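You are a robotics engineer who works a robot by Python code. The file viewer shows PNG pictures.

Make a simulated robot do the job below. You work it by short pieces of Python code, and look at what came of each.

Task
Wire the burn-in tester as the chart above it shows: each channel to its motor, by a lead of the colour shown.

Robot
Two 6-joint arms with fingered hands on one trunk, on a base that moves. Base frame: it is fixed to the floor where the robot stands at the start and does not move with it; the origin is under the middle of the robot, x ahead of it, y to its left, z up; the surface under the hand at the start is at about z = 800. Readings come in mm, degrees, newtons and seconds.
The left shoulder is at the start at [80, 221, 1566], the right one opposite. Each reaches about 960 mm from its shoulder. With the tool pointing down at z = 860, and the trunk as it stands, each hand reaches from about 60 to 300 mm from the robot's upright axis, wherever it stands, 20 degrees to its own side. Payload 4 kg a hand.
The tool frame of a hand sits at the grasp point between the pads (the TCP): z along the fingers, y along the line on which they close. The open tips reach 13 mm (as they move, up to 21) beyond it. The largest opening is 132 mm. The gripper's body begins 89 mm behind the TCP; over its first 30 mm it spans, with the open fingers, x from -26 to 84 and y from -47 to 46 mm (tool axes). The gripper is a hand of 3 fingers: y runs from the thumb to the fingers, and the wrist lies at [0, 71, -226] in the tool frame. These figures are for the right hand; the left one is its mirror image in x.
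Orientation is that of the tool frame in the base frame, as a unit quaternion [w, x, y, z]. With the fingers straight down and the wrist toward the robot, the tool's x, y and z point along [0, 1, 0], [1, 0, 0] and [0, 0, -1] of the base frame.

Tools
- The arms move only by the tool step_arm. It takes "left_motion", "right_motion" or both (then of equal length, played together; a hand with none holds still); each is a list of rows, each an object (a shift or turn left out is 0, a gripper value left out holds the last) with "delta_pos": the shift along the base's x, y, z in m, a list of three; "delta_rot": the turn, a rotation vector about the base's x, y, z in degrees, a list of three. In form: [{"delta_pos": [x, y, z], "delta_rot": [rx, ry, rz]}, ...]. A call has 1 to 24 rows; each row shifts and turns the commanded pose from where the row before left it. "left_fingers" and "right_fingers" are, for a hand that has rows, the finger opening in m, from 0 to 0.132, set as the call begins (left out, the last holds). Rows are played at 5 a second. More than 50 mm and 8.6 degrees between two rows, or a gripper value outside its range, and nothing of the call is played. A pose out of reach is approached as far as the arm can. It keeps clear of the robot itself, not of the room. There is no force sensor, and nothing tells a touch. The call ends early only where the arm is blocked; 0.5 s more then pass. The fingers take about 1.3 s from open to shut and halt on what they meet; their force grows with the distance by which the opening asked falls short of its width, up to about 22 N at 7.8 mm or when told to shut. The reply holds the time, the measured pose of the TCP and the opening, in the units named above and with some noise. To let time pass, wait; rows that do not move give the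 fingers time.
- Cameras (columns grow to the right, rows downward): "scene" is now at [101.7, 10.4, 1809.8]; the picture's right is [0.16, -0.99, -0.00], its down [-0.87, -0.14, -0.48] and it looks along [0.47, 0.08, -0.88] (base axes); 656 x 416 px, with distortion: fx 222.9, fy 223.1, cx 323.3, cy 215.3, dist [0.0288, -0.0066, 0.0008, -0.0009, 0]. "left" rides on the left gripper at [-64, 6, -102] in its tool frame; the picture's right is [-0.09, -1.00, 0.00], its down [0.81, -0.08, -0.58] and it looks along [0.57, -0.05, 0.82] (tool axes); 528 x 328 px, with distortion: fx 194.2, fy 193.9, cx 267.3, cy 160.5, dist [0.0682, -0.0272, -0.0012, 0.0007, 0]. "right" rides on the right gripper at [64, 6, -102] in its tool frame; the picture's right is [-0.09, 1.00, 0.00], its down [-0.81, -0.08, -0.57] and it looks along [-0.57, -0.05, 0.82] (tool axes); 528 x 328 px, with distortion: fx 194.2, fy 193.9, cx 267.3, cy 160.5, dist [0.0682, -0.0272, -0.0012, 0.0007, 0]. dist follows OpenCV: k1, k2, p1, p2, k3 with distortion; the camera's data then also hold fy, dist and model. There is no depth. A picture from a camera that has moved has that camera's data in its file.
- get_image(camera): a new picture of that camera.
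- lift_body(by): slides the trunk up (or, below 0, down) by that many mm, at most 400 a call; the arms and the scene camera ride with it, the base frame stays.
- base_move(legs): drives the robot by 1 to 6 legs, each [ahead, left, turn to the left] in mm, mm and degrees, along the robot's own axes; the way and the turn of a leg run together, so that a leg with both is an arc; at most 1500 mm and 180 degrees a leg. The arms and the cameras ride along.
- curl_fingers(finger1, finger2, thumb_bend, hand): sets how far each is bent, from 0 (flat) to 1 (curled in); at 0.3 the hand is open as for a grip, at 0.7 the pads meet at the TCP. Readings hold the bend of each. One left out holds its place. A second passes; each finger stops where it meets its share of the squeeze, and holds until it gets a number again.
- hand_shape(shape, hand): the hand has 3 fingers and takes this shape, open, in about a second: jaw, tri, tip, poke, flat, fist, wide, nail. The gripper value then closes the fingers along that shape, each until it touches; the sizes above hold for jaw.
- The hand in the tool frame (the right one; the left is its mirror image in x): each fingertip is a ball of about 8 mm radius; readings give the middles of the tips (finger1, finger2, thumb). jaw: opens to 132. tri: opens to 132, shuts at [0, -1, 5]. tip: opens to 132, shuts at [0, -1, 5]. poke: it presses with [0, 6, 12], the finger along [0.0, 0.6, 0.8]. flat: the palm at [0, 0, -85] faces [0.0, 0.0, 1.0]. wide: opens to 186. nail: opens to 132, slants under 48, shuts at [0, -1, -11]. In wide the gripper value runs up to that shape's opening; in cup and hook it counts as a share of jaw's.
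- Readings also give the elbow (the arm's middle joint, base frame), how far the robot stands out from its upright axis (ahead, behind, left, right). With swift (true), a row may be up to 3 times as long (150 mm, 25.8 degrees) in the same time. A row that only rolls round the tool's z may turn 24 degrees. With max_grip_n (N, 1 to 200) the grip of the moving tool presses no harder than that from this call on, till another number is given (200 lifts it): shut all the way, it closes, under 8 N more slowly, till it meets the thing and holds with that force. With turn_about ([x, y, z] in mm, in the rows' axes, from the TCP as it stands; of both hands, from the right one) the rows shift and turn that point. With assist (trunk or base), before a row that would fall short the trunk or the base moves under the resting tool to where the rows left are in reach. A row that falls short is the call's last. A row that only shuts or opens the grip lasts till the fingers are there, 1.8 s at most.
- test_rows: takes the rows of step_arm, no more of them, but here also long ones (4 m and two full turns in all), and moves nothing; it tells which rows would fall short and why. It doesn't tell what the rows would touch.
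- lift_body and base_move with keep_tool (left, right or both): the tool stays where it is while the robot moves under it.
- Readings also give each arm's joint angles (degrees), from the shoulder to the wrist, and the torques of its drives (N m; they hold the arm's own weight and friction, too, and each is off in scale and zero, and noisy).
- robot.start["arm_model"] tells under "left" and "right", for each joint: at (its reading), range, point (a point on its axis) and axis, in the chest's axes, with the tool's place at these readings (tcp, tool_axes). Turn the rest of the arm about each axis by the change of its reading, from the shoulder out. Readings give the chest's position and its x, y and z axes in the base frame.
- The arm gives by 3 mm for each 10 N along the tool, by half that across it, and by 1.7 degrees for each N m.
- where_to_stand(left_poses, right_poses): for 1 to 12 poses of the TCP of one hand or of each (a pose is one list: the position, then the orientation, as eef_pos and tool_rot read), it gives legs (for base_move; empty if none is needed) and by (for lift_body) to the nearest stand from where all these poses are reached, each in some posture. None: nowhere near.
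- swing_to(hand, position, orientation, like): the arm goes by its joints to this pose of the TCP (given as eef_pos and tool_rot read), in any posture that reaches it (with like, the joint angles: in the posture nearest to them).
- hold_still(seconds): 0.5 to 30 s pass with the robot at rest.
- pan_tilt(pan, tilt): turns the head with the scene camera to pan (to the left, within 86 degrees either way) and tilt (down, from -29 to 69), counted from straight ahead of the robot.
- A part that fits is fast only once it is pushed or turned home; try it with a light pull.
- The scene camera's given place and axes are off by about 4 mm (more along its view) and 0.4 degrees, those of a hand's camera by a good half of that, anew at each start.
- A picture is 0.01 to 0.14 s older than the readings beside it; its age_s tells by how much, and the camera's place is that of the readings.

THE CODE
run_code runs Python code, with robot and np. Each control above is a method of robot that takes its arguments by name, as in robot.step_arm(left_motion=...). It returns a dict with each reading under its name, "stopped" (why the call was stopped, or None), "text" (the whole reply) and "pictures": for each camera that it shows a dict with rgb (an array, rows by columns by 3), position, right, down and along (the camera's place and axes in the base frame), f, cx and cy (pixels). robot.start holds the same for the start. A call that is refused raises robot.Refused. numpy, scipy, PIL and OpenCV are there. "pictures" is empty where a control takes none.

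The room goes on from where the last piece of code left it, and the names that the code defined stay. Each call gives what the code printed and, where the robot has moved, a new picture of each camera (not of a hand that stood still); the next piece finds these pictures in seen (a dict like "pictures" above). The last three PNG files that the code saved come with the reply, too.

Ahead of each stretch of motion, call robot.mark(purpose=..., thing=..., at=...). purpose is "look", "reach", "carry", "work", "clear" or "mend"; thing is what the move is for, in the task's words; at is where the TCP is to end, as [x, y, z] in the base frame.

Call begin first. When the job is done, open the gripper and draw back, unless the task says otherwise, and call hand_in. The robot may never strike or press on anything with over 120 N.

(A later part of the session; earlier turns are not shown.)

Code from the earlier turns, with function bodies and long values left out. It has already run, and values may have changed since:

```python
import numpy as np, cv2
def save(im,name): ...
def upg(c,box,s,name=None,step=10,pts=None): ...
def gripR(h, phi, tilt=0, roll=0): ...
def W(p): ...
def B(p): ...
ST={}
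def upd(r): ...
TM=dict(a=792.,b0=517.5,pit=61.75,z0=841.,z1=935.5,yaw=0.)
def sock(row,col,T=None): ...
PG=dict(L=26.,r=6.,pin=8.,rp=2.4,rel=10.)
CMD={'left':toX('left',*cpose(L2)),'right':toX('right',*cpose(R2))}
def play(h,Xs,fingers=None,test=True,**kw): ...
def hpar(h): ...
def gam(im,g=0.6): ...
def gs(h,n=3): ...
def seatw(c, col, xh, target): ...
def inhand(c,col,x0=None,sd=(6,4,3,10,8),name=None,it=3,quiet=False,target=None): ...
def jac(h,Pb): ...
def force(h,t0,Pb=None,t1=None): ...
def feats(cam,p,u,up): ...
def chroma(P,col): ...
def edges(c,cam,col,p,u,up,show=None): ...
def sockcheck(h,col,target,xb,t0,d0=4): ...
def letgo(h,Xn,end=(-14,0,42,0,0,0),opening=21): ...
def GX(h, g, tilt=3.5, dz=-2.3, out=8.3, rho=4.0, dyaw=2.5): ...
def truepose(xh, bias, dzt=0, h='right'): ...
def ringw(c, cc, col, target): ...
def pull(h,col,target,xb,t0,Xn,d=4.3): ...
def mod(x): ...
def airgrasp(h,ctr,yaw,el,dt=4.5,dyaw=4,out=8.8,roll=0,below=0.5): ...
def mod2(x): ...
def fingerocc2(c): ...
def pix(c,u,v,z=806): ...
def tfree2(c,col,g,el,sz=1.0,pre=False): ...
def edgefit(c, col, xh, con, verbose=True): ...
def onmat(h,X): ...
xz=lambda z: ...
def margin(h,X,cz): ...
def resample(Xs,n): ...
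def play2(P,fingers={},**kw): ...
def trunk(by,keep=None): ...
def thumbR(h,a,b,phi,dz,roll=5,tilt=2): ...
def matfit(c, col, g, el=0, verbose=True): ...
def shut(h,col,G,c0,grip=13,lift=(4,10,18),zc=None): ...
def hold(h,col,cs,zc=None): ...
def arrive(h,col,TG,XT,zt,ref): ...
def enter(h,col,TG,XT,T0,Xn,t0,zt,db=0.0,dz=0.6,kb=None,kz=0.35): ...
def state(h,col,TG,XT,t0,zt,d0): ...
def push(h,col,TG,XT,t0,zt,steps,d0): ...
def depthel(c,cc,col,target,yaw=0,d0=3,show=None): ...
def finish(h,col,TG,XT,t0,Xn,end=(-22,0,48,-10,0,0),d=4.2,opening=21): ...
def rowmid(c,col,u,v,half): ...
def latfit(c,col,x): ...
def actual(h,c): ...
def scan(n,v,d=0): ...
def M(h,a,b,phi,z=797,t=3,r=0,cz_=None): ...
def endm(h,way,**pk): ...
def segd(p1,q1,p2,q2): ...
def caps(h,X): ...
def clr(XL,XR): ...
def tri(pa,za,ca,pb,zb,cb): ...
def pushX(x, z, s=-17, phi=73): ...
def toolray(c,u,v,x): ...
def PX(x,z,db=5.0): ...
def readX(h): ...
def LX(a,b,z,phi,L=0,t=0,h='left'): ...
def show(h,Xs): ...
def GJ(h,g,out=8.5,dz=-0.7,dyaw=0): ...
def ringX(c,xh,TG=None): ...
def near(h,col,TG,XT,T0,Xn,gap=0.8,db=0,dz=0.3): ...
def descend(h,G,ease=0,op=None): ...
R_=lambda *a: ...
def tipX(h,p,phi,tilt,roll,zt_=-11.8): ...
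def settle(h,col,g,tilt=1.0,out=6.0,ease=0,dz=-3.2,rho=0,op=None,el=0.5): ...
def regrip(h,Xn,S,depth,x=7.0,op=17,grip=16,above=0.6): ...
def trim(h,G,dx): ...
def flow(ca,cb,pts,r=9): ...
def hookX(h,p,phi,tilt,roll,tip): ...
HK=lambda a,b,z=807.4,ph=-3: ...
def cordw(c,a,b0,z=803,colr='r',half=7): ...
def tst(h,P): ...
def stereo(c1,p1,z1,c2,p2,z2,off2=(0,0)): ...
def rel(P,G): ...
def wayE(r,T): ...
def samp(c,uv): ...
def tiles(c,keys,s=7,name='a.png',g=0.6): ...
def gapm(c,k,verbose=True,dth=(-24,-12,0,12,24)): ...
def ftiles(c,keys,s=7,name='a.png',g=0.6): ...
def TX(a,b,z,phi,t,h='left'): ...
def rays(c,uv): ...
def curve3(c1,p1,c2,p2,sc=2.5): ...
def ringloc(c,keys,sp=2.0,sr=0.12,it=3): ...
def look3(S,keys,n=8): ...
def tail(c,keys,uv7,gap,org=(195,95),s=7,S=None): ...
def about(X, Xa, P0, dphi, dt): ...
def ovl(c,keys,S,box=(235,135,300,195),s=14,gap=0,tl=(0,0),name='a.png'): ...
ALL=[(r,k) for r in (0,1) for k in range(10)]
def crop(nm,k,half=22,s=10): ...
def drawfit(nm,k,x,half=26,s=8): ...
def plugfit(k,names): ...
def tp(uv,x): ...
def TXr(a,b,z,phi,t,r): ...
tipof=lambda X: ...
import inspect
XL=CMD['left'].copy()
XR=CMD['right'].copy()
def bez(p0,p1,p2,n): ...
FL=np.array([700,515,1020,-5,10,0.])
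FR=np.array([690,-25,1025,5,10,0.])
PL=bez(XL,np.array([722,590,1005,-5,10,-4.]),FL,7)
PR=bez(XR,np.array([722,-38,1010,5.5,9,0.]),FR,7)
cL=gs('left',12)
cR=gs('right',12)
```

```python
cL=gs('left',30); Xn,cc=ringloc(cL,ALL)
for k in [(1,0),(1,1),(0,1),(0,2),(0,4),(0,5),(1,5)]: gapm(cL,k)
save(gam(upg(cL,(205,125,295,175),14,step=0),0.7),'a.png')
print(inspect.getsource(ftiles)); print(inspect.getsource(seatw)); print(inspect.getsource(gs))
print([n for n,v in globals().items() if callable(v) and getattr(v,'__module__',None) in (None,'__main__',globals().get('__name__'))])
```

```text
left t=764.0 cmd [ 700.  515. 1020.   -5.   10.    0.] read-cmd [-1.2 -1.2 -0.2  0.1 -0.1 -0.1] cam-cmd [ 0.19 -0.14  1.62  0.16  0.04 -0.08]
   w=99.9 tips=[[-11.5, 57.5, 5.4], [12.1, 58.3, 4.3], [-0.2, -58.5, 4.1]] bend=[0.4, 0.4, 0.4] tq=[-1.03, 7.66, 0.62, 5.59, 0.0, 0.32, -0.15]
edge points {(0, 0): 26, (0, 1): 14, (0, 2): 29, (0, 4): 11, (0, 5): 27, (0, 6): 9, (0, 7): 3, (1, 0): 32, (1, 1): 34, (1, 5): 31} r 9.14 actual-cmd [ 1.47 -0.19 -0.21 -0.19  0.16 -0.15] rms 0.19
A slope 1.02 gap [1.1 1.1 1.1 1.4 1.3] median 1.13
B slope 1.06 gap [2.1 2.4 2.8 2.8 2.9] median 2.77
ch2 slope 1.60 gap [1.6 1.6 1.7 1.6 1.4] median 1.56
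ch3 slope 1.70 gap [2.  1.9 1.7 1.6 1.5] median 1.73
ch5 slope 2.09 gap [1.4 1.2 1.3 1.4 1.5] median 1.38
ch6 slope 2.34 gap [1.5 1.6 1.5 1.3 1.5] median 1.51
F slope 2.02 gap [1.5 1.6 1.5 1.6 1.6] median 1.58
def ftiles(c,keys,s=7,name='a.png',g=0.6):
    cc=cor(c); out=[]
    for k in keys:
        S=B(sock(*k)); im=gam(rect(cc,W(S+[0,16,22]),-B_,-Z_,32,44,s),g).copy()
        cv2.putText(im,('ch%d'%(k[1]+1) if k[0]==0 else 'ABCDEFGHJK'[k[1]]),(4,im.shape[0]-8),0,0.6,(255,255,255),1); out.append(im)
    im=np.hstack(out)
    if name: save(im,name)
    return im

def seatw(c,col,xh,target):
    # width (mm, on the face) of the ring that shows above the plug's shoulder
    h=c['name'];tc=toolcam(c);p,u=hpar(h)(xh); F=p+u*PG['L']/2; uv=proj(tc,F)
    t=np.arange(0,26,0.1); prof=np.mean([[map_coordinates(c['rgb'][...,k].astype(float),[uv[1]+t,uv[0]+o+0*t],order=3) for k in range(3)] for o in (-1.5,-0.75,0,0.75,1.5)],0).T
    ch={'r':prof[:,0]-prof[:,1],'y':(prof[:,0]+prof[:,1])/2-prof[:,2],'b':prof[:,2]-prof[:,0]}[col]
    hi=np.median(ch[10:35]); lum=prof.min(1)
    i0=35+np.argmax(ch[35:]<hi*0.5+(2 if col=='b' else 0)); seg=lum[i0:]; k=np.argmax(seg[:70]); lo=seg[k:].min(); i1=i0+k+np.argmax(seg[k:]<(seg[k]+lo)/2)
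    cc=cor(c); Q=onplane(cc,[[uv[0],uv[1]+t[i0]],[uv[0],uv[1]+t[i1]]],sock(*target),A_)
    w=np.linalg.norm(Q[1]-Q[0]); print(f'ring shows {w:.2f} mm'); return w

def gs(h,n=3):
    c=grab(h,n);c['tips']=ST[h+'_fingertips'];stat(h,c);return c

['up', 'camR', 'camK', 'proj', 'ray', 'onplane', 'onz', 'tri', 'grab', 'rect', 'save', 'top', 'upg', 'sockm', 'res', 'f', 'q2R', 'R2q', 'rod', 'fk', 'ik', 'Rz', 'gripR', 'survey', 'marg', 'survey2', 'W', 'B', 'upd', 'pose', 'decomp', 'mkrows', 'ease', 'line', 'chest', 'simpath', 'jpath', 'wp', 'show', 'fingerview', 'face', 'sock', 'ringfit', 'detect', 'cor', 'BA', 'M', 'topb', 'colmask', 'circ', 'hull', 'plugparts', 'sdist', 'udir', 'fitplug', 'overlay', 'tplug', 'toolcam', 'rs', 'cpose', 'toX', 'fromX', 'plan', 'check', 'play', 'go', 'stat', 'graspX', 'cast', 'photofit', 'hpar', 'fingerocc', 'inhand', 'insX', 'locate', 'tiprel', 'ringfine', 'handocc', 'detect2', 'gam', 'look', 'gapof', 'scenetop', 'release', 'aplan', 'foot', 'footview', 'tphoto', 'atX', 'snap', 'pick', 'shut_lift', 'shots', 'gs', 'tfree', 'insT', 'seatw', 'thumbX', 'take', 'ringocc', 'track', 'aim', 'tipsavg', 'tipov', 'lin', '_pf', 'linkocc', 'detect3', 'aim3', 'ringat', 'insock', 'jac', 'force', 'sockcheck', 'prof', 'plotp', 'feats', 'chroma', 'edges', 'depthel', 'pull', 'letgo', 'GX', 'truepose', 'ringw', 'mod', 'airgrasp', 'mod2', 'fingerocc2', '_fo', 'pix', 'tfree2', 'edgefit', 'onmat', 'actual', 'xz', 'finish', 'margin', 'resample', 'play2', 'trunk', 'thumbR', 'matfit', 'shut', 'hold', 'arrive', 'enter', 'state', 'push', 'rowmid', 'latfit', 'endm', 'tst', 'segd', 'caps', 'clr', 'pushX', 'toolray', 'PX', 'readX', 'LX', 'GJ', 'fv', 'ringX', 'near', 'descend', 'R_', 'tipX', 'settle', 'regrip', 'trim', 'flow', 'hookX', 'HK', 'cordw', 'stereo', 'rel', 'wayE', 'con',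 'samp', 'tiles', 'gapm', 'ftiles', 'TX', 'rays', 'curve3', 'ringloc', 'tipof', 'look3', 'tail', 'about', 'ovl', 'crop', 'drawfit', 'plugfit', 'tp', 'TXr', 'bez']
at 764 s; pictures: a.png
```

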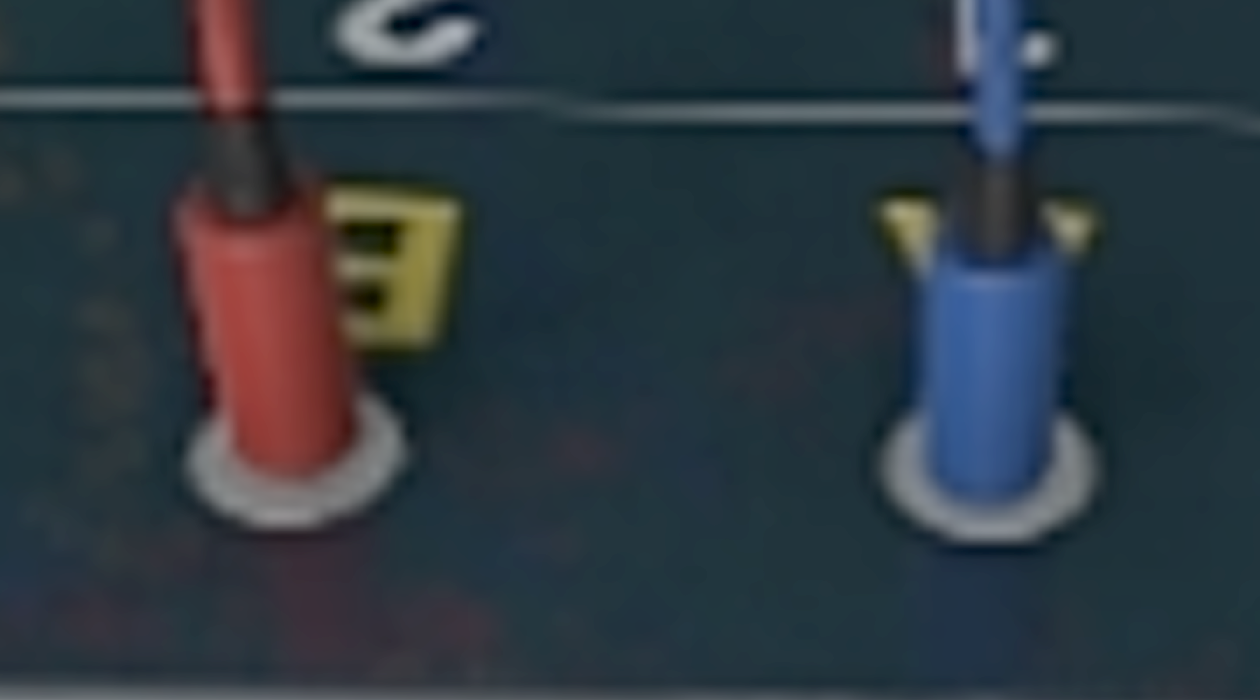

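```python
print(PG)
cR=gs('right',30); Xn,cc=ringloc(cR,ALL)
for k in [(1,9),(1,8),(1,4),(0,9),(0,8),(0,7),(0,5),(0,3)]: gapm(cR,k)
save(gam(upg(cR,(235,135,325,185),14,step=0),0.9),'a.png')
```

```text
{'L': 25.0, 'r': 6.0, 'pin': 8.0, 'rp': 2.5, 'rel': 10.0, 'r0': 4.0, 'r1': 3.0}
right t=764.0 cmd [ 690.  -25. 1025.    5.   10.    0.] read-cmd [ 1.3 -1.6 -0.  -0.2 -0.3 -0.1] cam-cmd [ 1.48 -1.27 -0.19 -0.18 -0.47 -0.08]
   w=100.6 tips=[[12.1, 57.8, 6.5], [-12.3, 57.0, 5.6], [-0.4, -58.7, 3.2]] bend=[0.4, 0.4, 0.4] tq=[-0.89, 8.2, -0.76, 6.85, -0.4, 0.2, 0.02]
edge points {(0, 3): 9, (0, 5): 15, (0, 7): 8, (0, 8): 20, (0, 9): 16, (1, 4): 23, (1, 8): 22, (1, 9): 32} r 9.73 actual-cmd [ 0.1  -0.26 -1.41 -0.09 -0.23  0.13] rms 0.23
K slope 0.99 gap [2.9 2.7 2.7 2.8 2.9] median 2.79
J slope 1.02 gap [2.6 2.5 2.4 2.1 1.9] median 2.39
E slope 1.91 gap [2.5 2.5 2.4 2.4 2.4] median 2.43
ch10 slope 1.50 gap [2.7 2.6 2.5 2.4 2.2] median 2.53
ch9 slope 1.53 gap [4.4 1.8 1.9 2.1 2.2] median 2.06
ch8 slope 1.62 gap [2.4 2.3 2.4 2.6 2.7] median 2.42
ch6 slope 1.98 gap [2.5 2.4 2.3 2.6 4.1] median 2.49
ch4 slope 2.48 gap [2.7 2.7 2.7 2.7 2.6] median 2.70
at 764 s; pictures: a.png
```

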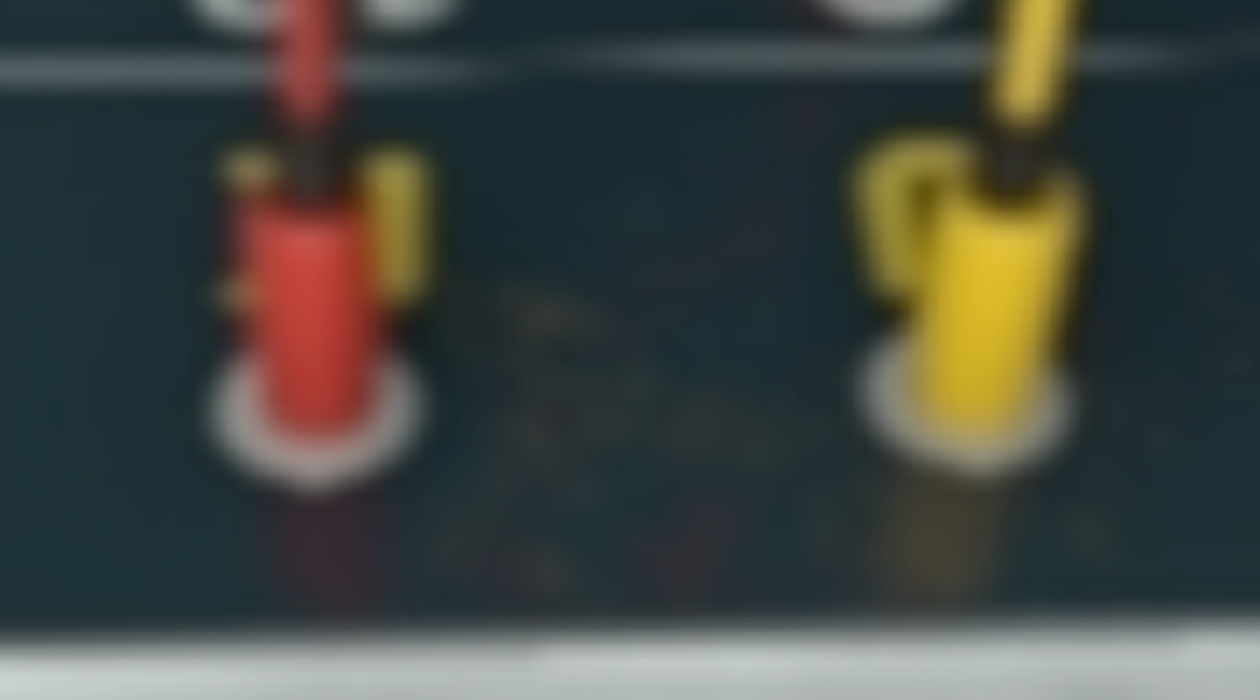

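```python
h='left'; col='r'; TG=(1,1); S=B(sock(*TG)); print(S,TM)
G=TX(S[0]-19.5,S[1],S[2],0,10); Hv=TX(S[0]-24,S[1],S[2]+24,0,10)
X=CMD[h].copy()
P=bez(X,np.array([750,463,1010,-1,10,0.]),Hv,8)
print(G,Hv,tst(h,P+[G]))
robot.mark(purpose='mend',thing='red plug in motor B',at=W(G[:3]).round().tolist())
r=play(h,P,fingers=26)
c,Xn=look3(S,ALL)
for k in [(1,0),(1,1),(1,2),(1,3),(0,0),(0,1),(0,2),(0,3)]: gapm(c,k)
save(gam(upg(c,(0,0,528,328),2.5,step=0),0.7),'a.png')
```

```text
[793.16 459.77 934.55] {'a': 793.5823215410394, 'b0': 521.7616593897485, 'pit': 61.98792947818575, 'z0': 839.5231498936256, 'z1': 934.551747070302, 'yaw': 0.11166174513985064}
[775.71 459.17 922.93   0.    10.     0.  ] [771.21 459.17 946.93   0.    10.     0.  ] every row is in reach
left t=765.9 cmd [771.2 459.2 946.9   0.   10.    0. ] read-cmd [-0.7 -0.4 -0.9 -0.2  0.4 -0.1] cam-cmd [-1.15 -0.61 -0.14 -0.02  0.37  0.08]
   w=24.0 tips=[[-11.2, 19.7, -11.2], [12.2, 20.1, -11.1], [0.1, -20.0, -13.2]] bend=[0.68, 0.68, 0.48] tq=[-1.16, 10.47, 0.19, 4.78, -0.06, 0.27, 0.0]
edge points {(0, 0): 35, (0, 1): 20, (0, 2): 34, (0, 3): 21, (0, 4): 16, (0, 5): 14, (1, 0): 11, (1, 1): 35, (1, 2): 4, (1, 3): 16, (1, 4): 16} r 9.19 actual-cmd [-0.64 -0.68  0.49 -0.28  0.44 -0.14] rms 0.15
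tip mid - socket [-24.58  -0.65  23.69]
A slope 1.19 gap [14.7 10.1 16.6 14.5 16.1] median 14.70
B slope 0.98 gap [2.4 2.4 2.8 3.1 2.9] median 2.77
C slope 1.10 gap [-2.9 -3.  -2.9 -2.7 -3. ] median -2.92
D slope 1.48 gap [ 2.2  3.4 10.   8.4  3.9] median 3.87
ch1 slope 2.01 gap [4.8 4.8 5.2 0.6 0.4] median 4.76
ch2 slope 1.90 gap [-1.4 -1.2  4.1  5.2  5.8] median 4.14
ch3 slope 1.96 gap [1.4 8.4 7.9 6.4 6.6] median 6.60
ch4 slope 2.19 gap [0.8 0.8 0.8 0.8 0.8] median 0.82
at 766 s; pictures: scene, left, b.png, a.png
```

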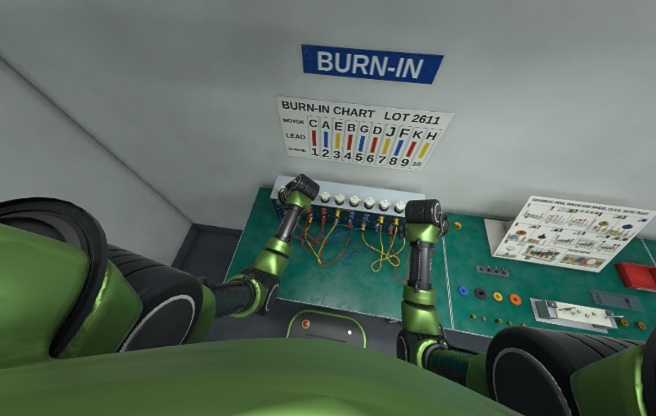

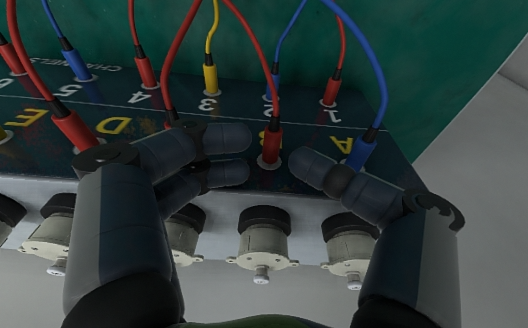

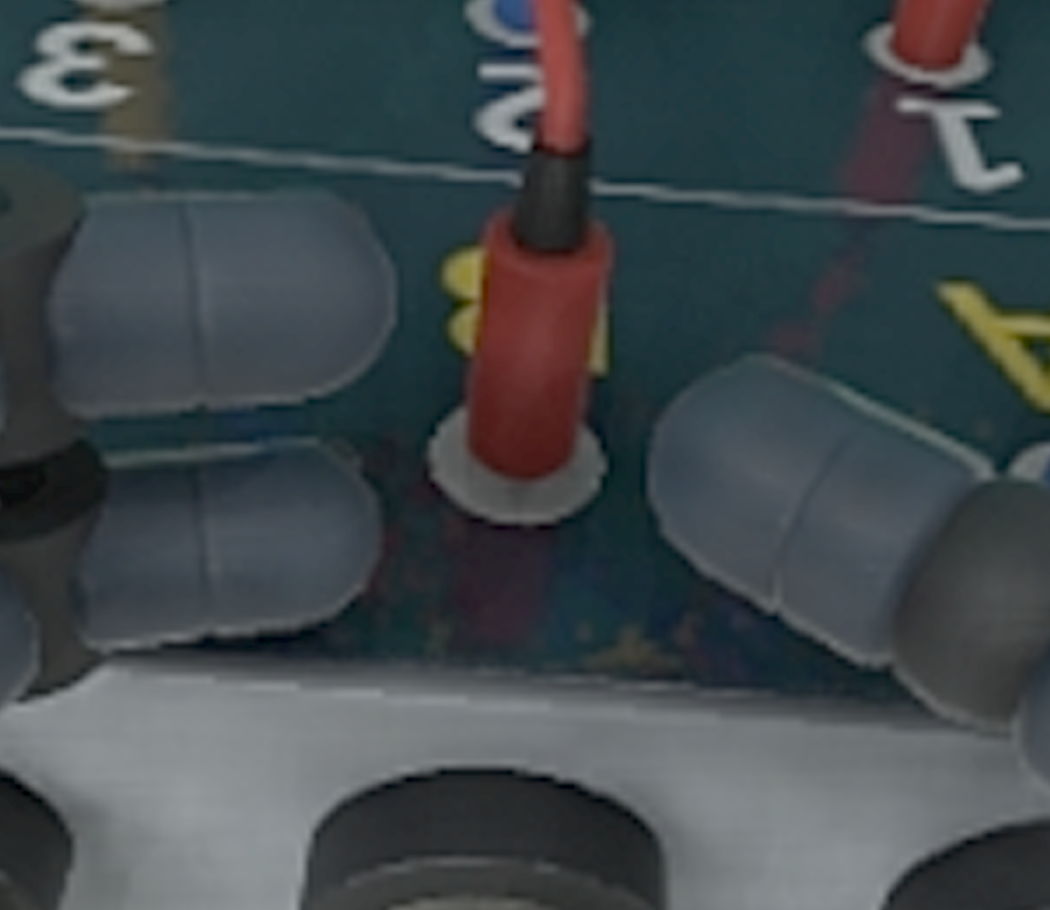

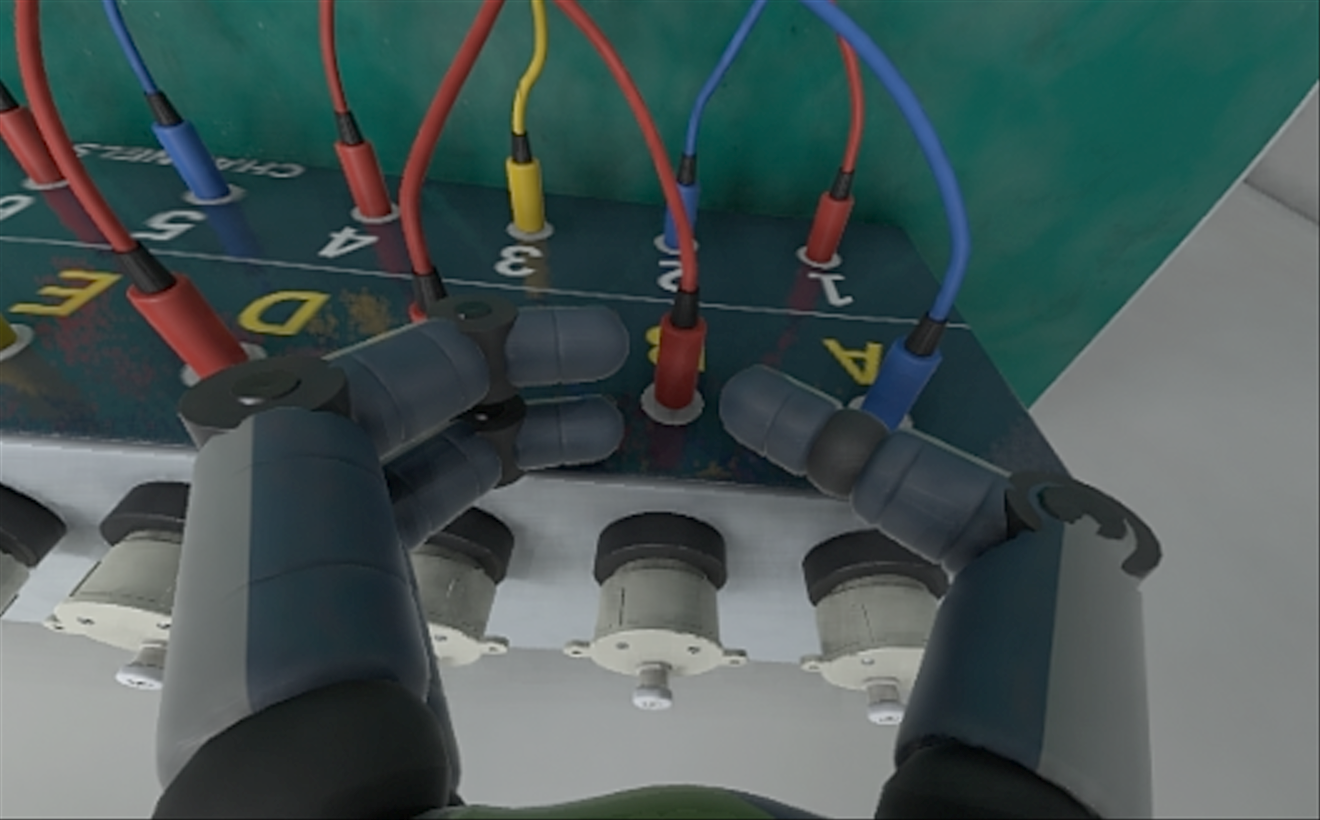

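```python
off=Xn-CMD[h]
G=TX(S[0]-20.5,S[1],S[2]-0.8,0,10); G[:3]-=off[:3]*[0,0.8,0.8]
X=CMD[h].copy()
P=bez(X,np.r_[X[0]+1,G[1],G[2]+4,G[3:]],G,5)
r=play(h,P)
c,Xn=look3(S,ALL); gapm(c,TG)
t0=list(ST['left_joint torques'])
x,im=inhand(c,col,[7,-0.6,-10,0,8],name='a.png',target=TG)
```

```text
left t=767.7 cmd [774.7 459.7 921.7   0.   10.    0. ] read-cmd [-1.8 -0.2  0.2 -0.2  0.4 -0.1] cam-cmd [ 0.46 -1.63 -0.91 -0.14  0.39  0.03]
   w=26.2 tips=[[-11.6, 20.0, -11.2], [11.8, 20.5, -11.1], [-0.3, -21.4, -12.0]] bend=[0.67, 0.68, 0.48] tq=[-0.28, 10.78, -0.17, 4.77, -0.14, 0.37, -0.1]
edge points {(0, 0): 35, (0, 1): 26, (0, 2): 34, (0, 3): 27, (0, 4): 17, (1, 1): 34, (1, 2): 2, (1, 3): 23} r 9.17 actual-cmd [ 0.12 -0.63  0.7  -0.31  0.59 -0.13] rms 0.13
tip mid - socket [-20.35  -0.05  -1.31]
B slope 0.76 gap [3.5 3.5 3.3 3.4 3.4] median 3.41
inhand [ 6.08 -1.19 -9.27 -0.61  4.27] rms 7.8
at 768 s; pictures: scene, left, b.png, a.png
```

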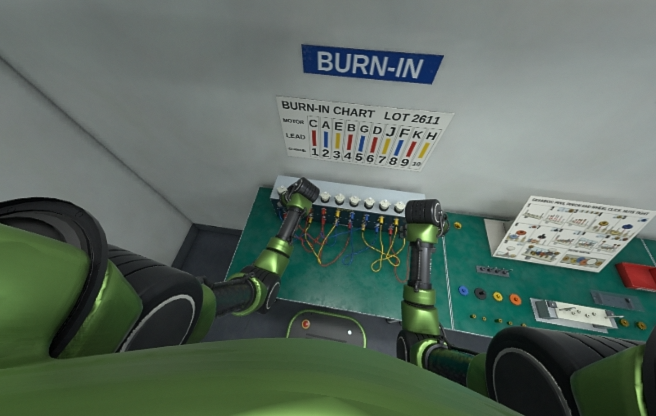

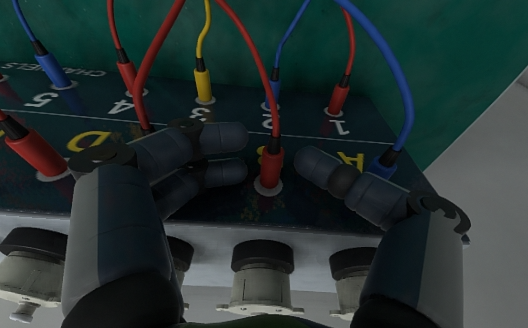

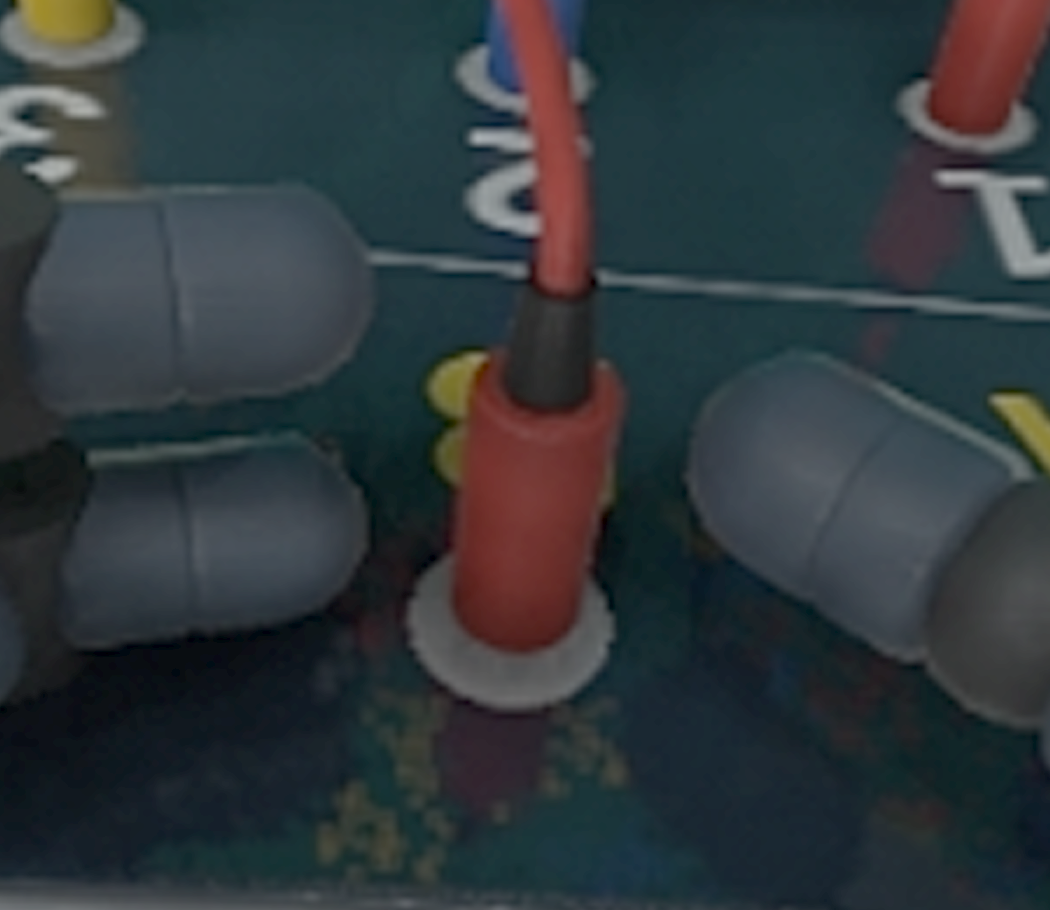

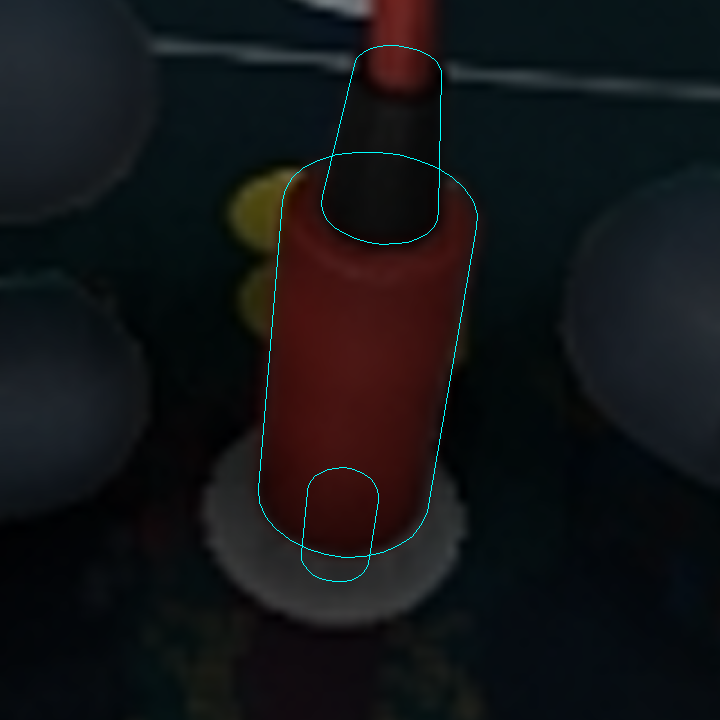

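```python
off=Xn-CMD[h]
G=TX(S[0]-20.0,S[1]+0.4,S[2]-3.2,0,13.5); G[:3]-=off[:3]
X=CMD[h].copy()
robot.mark(purpose='work',thing='red plug in motor B',at=W(G[:3]+[2,0,3]).round().tolist())
r=play(h,[X,G],test=False)
t0=list(ST['left_joint torques'])
upd(robot.step_arm(left_motion=[{'delta_pos':[0,0,0]}],left_fingers=0.0,max_grip_n=13))
c,Xn=look3(S,ALL); force(h,t0,S); gapm(c,TG)
x,im=inhand(c,col,[5.5,-0.6,-11,0,7],name='a.png',target=TG)
p,u=hpar(h)(x); R=gripR(h,*Xn[3:]); print('centre',(Xn[:3]+R@p-S).round(2),'axis',(R@u).round(3),'pin tip',(Xn[:3]+R@(p+u*20.5)-S).round(2))
```

```text
left t=769.8 cmd [775.8 460.2 919.2   0.   13.5   0. ] read-cmd [-1.1 -2.1 -0.8 -0.1  0.3 -0.1] cam-cmd [-0.04  1.45 -0.19 -0.06  0.16 -0.04]
   w=5.8 tips=[[-11.6, 8.1, -10.8], [11.8, 11.7, -11.2], [0.2, -10.9, -12.9]] bend=[0.75, 0.72, 0.56] tq=[0.08, 11.28, -0.54, 5.18, -0.33, 0.3, 0.03]
edge points {(0, 0): 35, (0, 1): 21, (0, 2): 34, (0, 3): 25, (0, 4): 18, (1, 1): 29, (1, 2): 1, (1, 3): 35} r 9.17 actual-cmd [-0.22 -0.06 -0.2  -0.37  0.34 -0.21] rms 0.13
tip mid - socket [-20.21   1.03  -4.89]
force by hand [ 1.3  1.  -1.3] resid [-0.3  -1.14  0.11 -0.07  0.08 -0.05]
B slope 0.66 gap [1.9 2.2 2.4 2.6 3. ] median 2.41
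inhand [  9.11   0.5  -11.04  -2.66   9.68] rms 4.5
centre [-11.38  -0.12  -2.67] axis [1.   0.04 0.07] pin tip [ 9.05  0.69 -1.19]
at 770 s; pictures: scene, left, b.png, a.png
```

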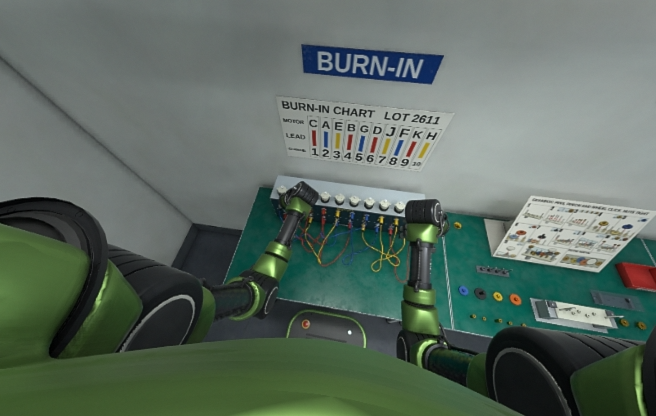

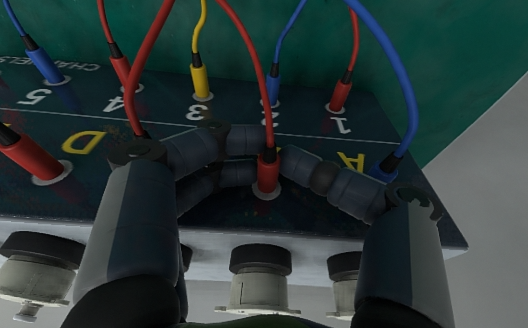

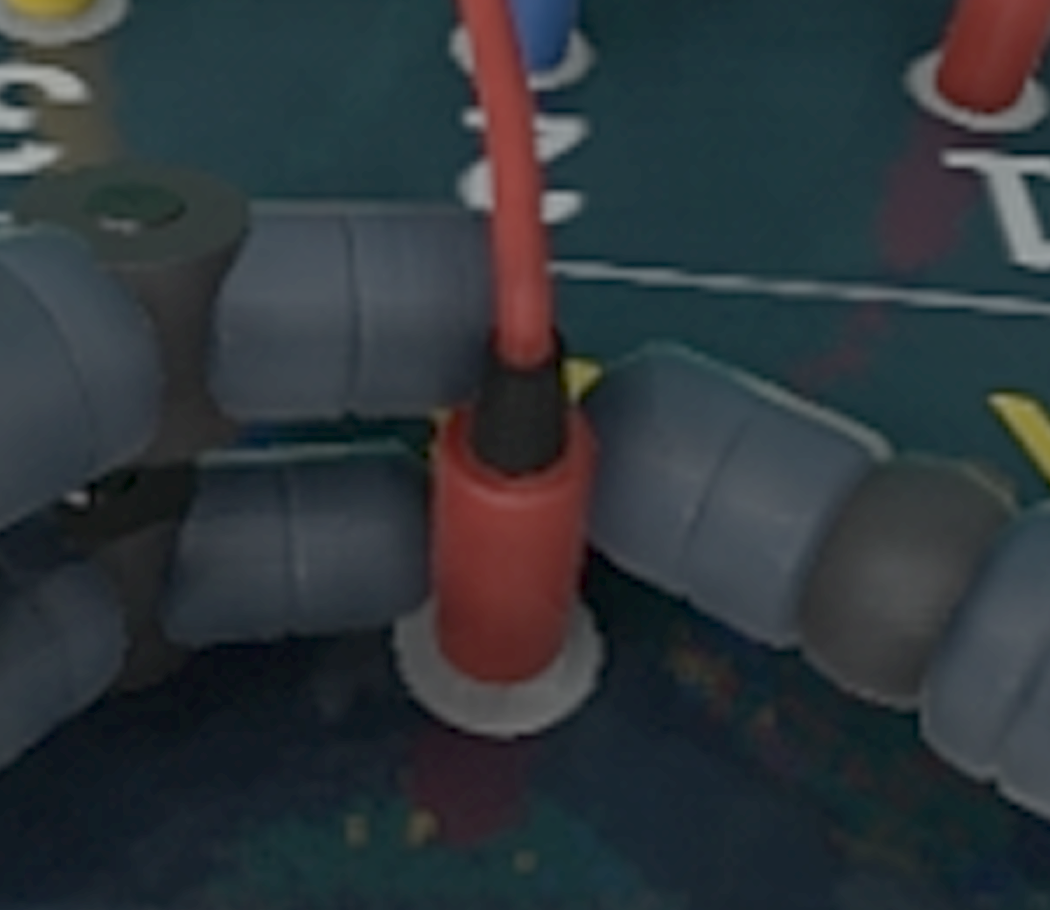

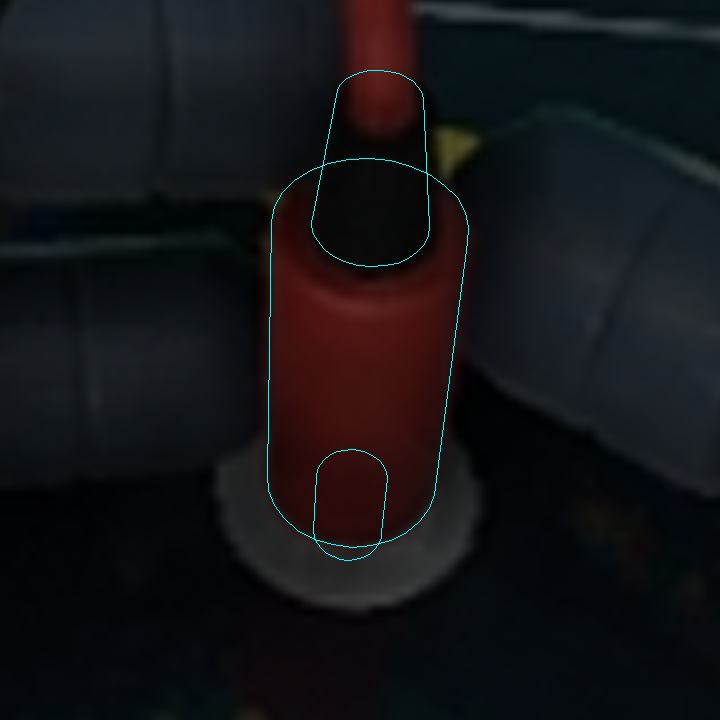

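```python
X=CMD[h].copy(); T0=tipof(X)
def TXm(p,phi,t): return np.r_[p-gripR('left',phi,t,0)@np.array([0,-0.6,-11.0]),phi,t,0]
X1=TXm(T0+[1.5,-0.4,1.5],0,10.5); X2=TXm(T0+[4.5,-0.5,2.2],0,10.5)
r=play(h,[X,X1,X2],test=False)
c,Xn=look3(S,ALL); force(h,t0,S); gapm(c,TG)
```

```text
left t=770.9 cmd [779.7 459.7 921.3   0.   10.5   0. ] read-cmd [-4.6 -1.3 -2.2 -0.3 -0.   0.1] cam-cmd [-4.23 -0.58 -1.37 -0.23  0.01  0.07]
   w=3.7 tips=[[-12.2, 6.3, -11.7], [11.8, 11.7, -11.2], [0.1, -9.2, -12.6]] bend=[0.76, 0.73, 0.57] tq=[0.11, 17.84, -0.16, 7.7, -0.88, 1.77, 0.6]
edge points {(0, 0): 34, (0, 1): 16, (0, 2): 34, (0, 3): 27, (0, 4): 15, (1, 1): 26, (1, 2): 2, (1, 3): 35} r 9.13 actual-cmd [-3.81 -0.12 -1.68 -0.51  0.16 -0.08] rms 0.13
tip mid - socket [-19.27   0.45  -4.16]
force by hand [7.7 1.1 2.2] resid [-0.25 -2.23  0.45 -0.04  0.05  0.01]
B slope 0.75 gap [1.2 1.5 1.2 1.4 1.7] median 1.39
at 771 s; pictures: scene, left, b.png
```

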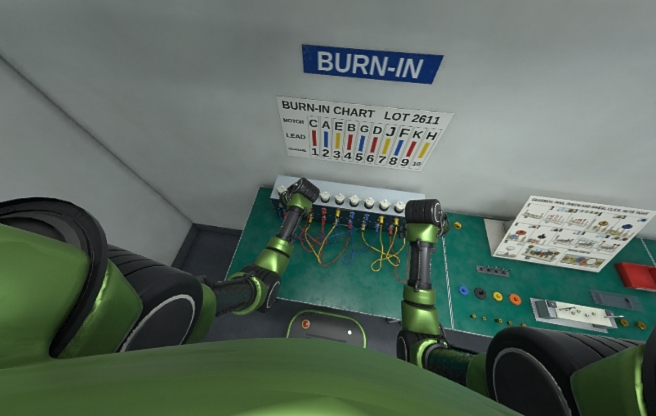

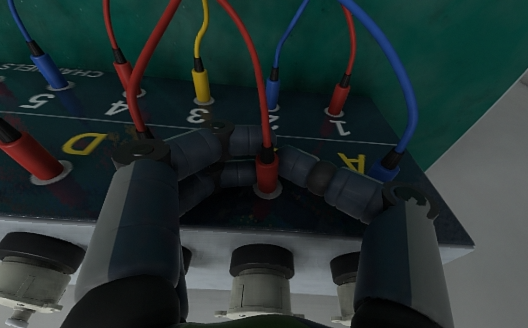

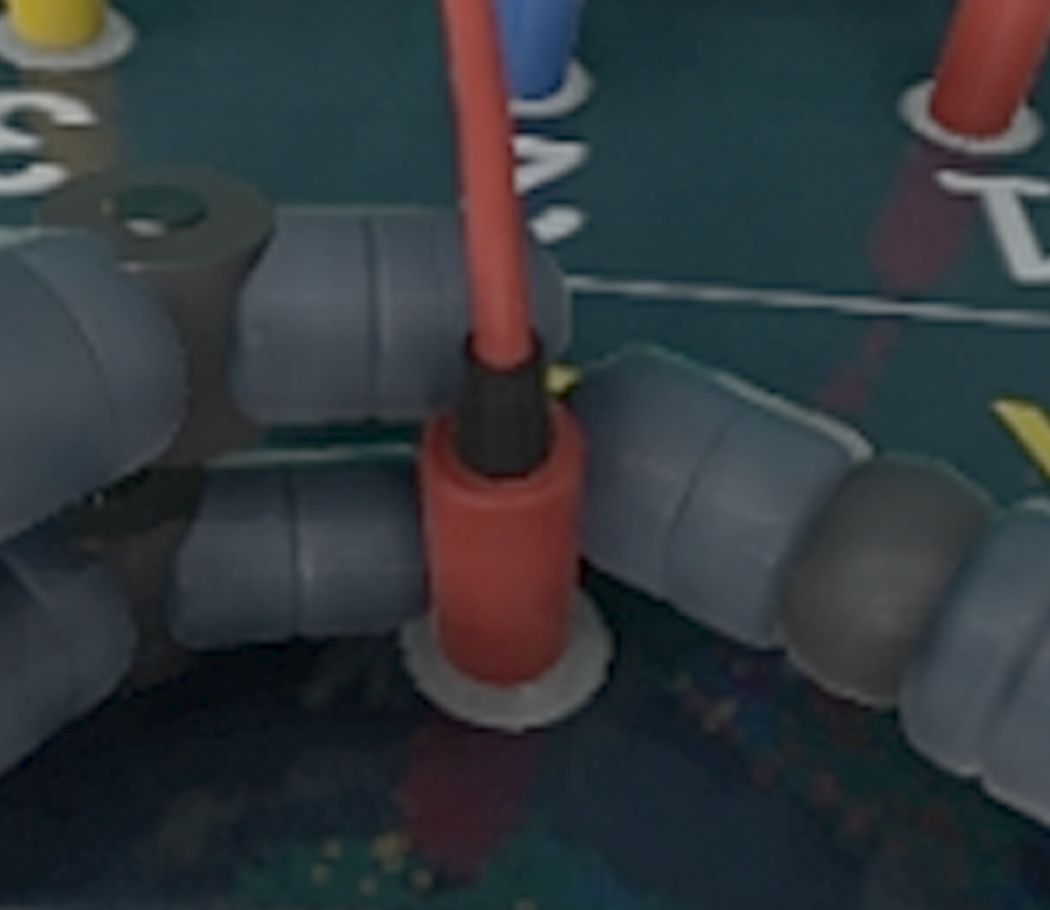

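```python
robot.mark(purpose='mend',thing='red plug in motor B',at=W(TXm(S+[-19,0.3,-0.8],0,9)[:3]).round().tolist())
X=CMD[h].copy()
X1=X+[-3.8,0,-1.6,0,0,0]
r=play(h,[X,X1],test=False)
upd(robot.step_arm(left_motion=[{'delta_pos':[0,0,0]}],left_fingers=0.022,max_grip_n=200))
G=TXm(S+[-19.0,0.2,-1.0],0.3,9)
r=play(h,[X1,G],test=False)
c,Xn=look3(S,ALL); gapm(c,TG)
t0=list(ST['left_joint torques'])
x,im=inhand(c,col,[5.5,-0.6,-11,0,7],name='a.png',target=TG)
p,u=hpar(h)(x); R=gripR(h,*Xn[3:]); print('centre',(Xn[:3]+R@p-S).round(2),'axis',(R@u).round(3),'pin tip',(Xn[:3]+R@(p+u*20.5)-S).round(2))
```

```text
left t=773.9 cmd [775.9 459.4 922.7   0.3   9.    0. ] read-cmd [-0.8 -1.6 -0.6 -0.   0.1 -0.3] cam-cmd [-1.06 -0.71  0.76 -0.03  0.15 -0.25]
   w=22.9 tips=[[-12.2, 19.2, -11.9], [12.1, 19.2, -10.8], [0.8, -19.6, -11.9]] bend=[0.69, 0.69, 0.48] tq=[-0.34, 12.21, -0.84, 5.49, -0.1, 0.07, -0.12]
edge points {(0, 0): 34, (0, 1): 23, (0, 2): 34, (0, 3): 27, (0, 4): 16, (0, 5): 3, (1, 1): 33, (1, 2): 1, (1, 3): 32} r 9.16 actual-cmd [-0.1  -0.61  0.4  -0.34  0.29 -0.36] rms 0.14
tip mid - socket [-19.15  -0.33  -0.61]
B slope 0.82 gap [1.7 1.7 2.  1.7 1.6] median 1.70
inhand [  4.55  -0.43 -11.39  -1.94   9.96] rms 9.7
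centre [-14.73  -0.49   0.51] axis [ 1.    0.03 -0.01] pin tip [5.76 0.18 0.26]
at 774 s; pictures: scene, left, b.png, a.png
```

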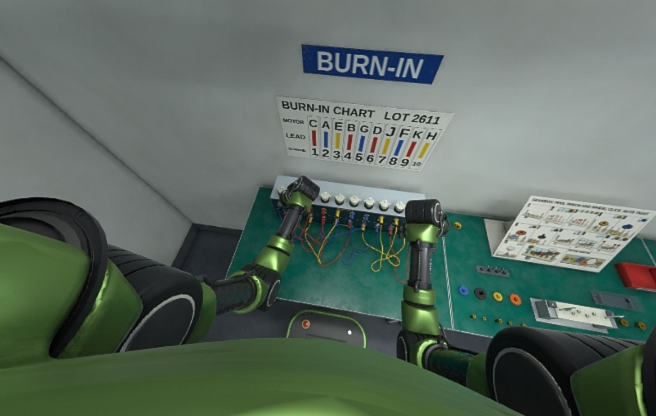

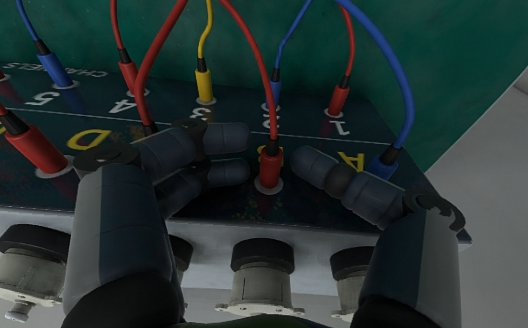

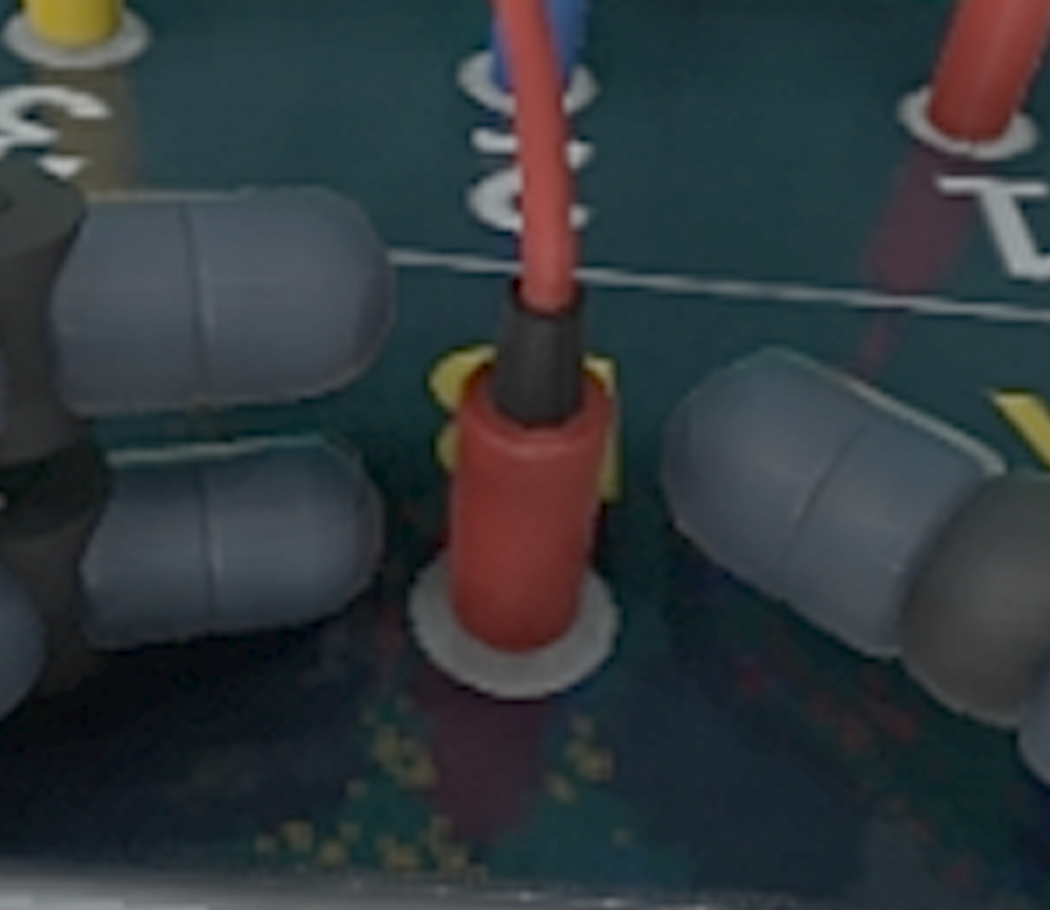

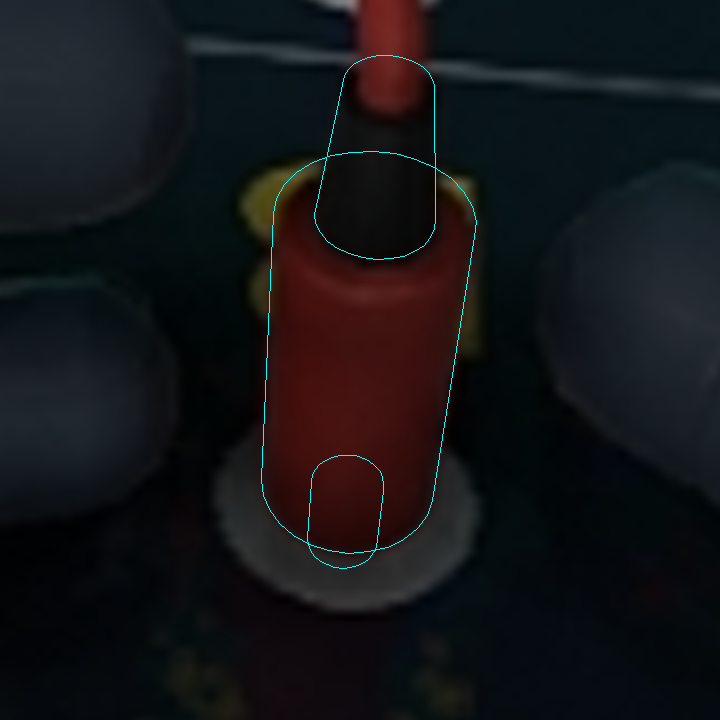

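```python
robot.mark(purpose='work',thing='red plug in motor B',at=W(CMD[h][:3]+[2,0,1]).round().tolist())
X=CMD[h].copy()
r=play(h,[X,X+[0.3,0,1.0,0,0,0]],test=False)
upd(robot.step_arm(left_motion=[{'delta_pos':[0,0,0]}],left_fingers=0.0,max_grip_n=13))
c,Xn=look3(S,ALL); force(h,t0,S); gapm(c,TG)
```

```text
left t=775.7 cmd [776.2 459.4 923.7   0.3   9.    0. ] read-cmd [-1.2 -1.6 -1.6 -0.  -0.  -0.2] cam-cmd [-1.4  -0.7  -0.24 -0.1   0.08 -0.27]
   w=6.9 tips=[[-12.3, 10.0, -11.9], [12.3, 12.5, -11.6], [0.0, -10.5, -13.1]] bend=[0.74, 0.73, 0.56] tq=[-0.97, 12.46, -0.23, 5.89, -0.23, 0.37, -0.11]
edge points {(0, 0): 35, (0, 1): 25, (0, 2): 33, (0, 3): 26, (0, 4): 18, (0, 5): 8, (1, 1): 23, (1, 2): 2, (1, 3): 35} r 9.12 actual-cmd [-0.55 -0.69 -0.54 -0.39  0.25 -0.37] rms 0.14
tip mid - socket [-19.3   -0.41  -0.55]
force by hand [ 0.8 -0.3  0.7] resid [ 0.51  0.62  0.08  0.1  -0.08  0.08]
B slope 0.82 gap [1.3 1.3 1.4 1.  0.8] median 1.28
at 776 s; pictures: scene, left, b.png
```

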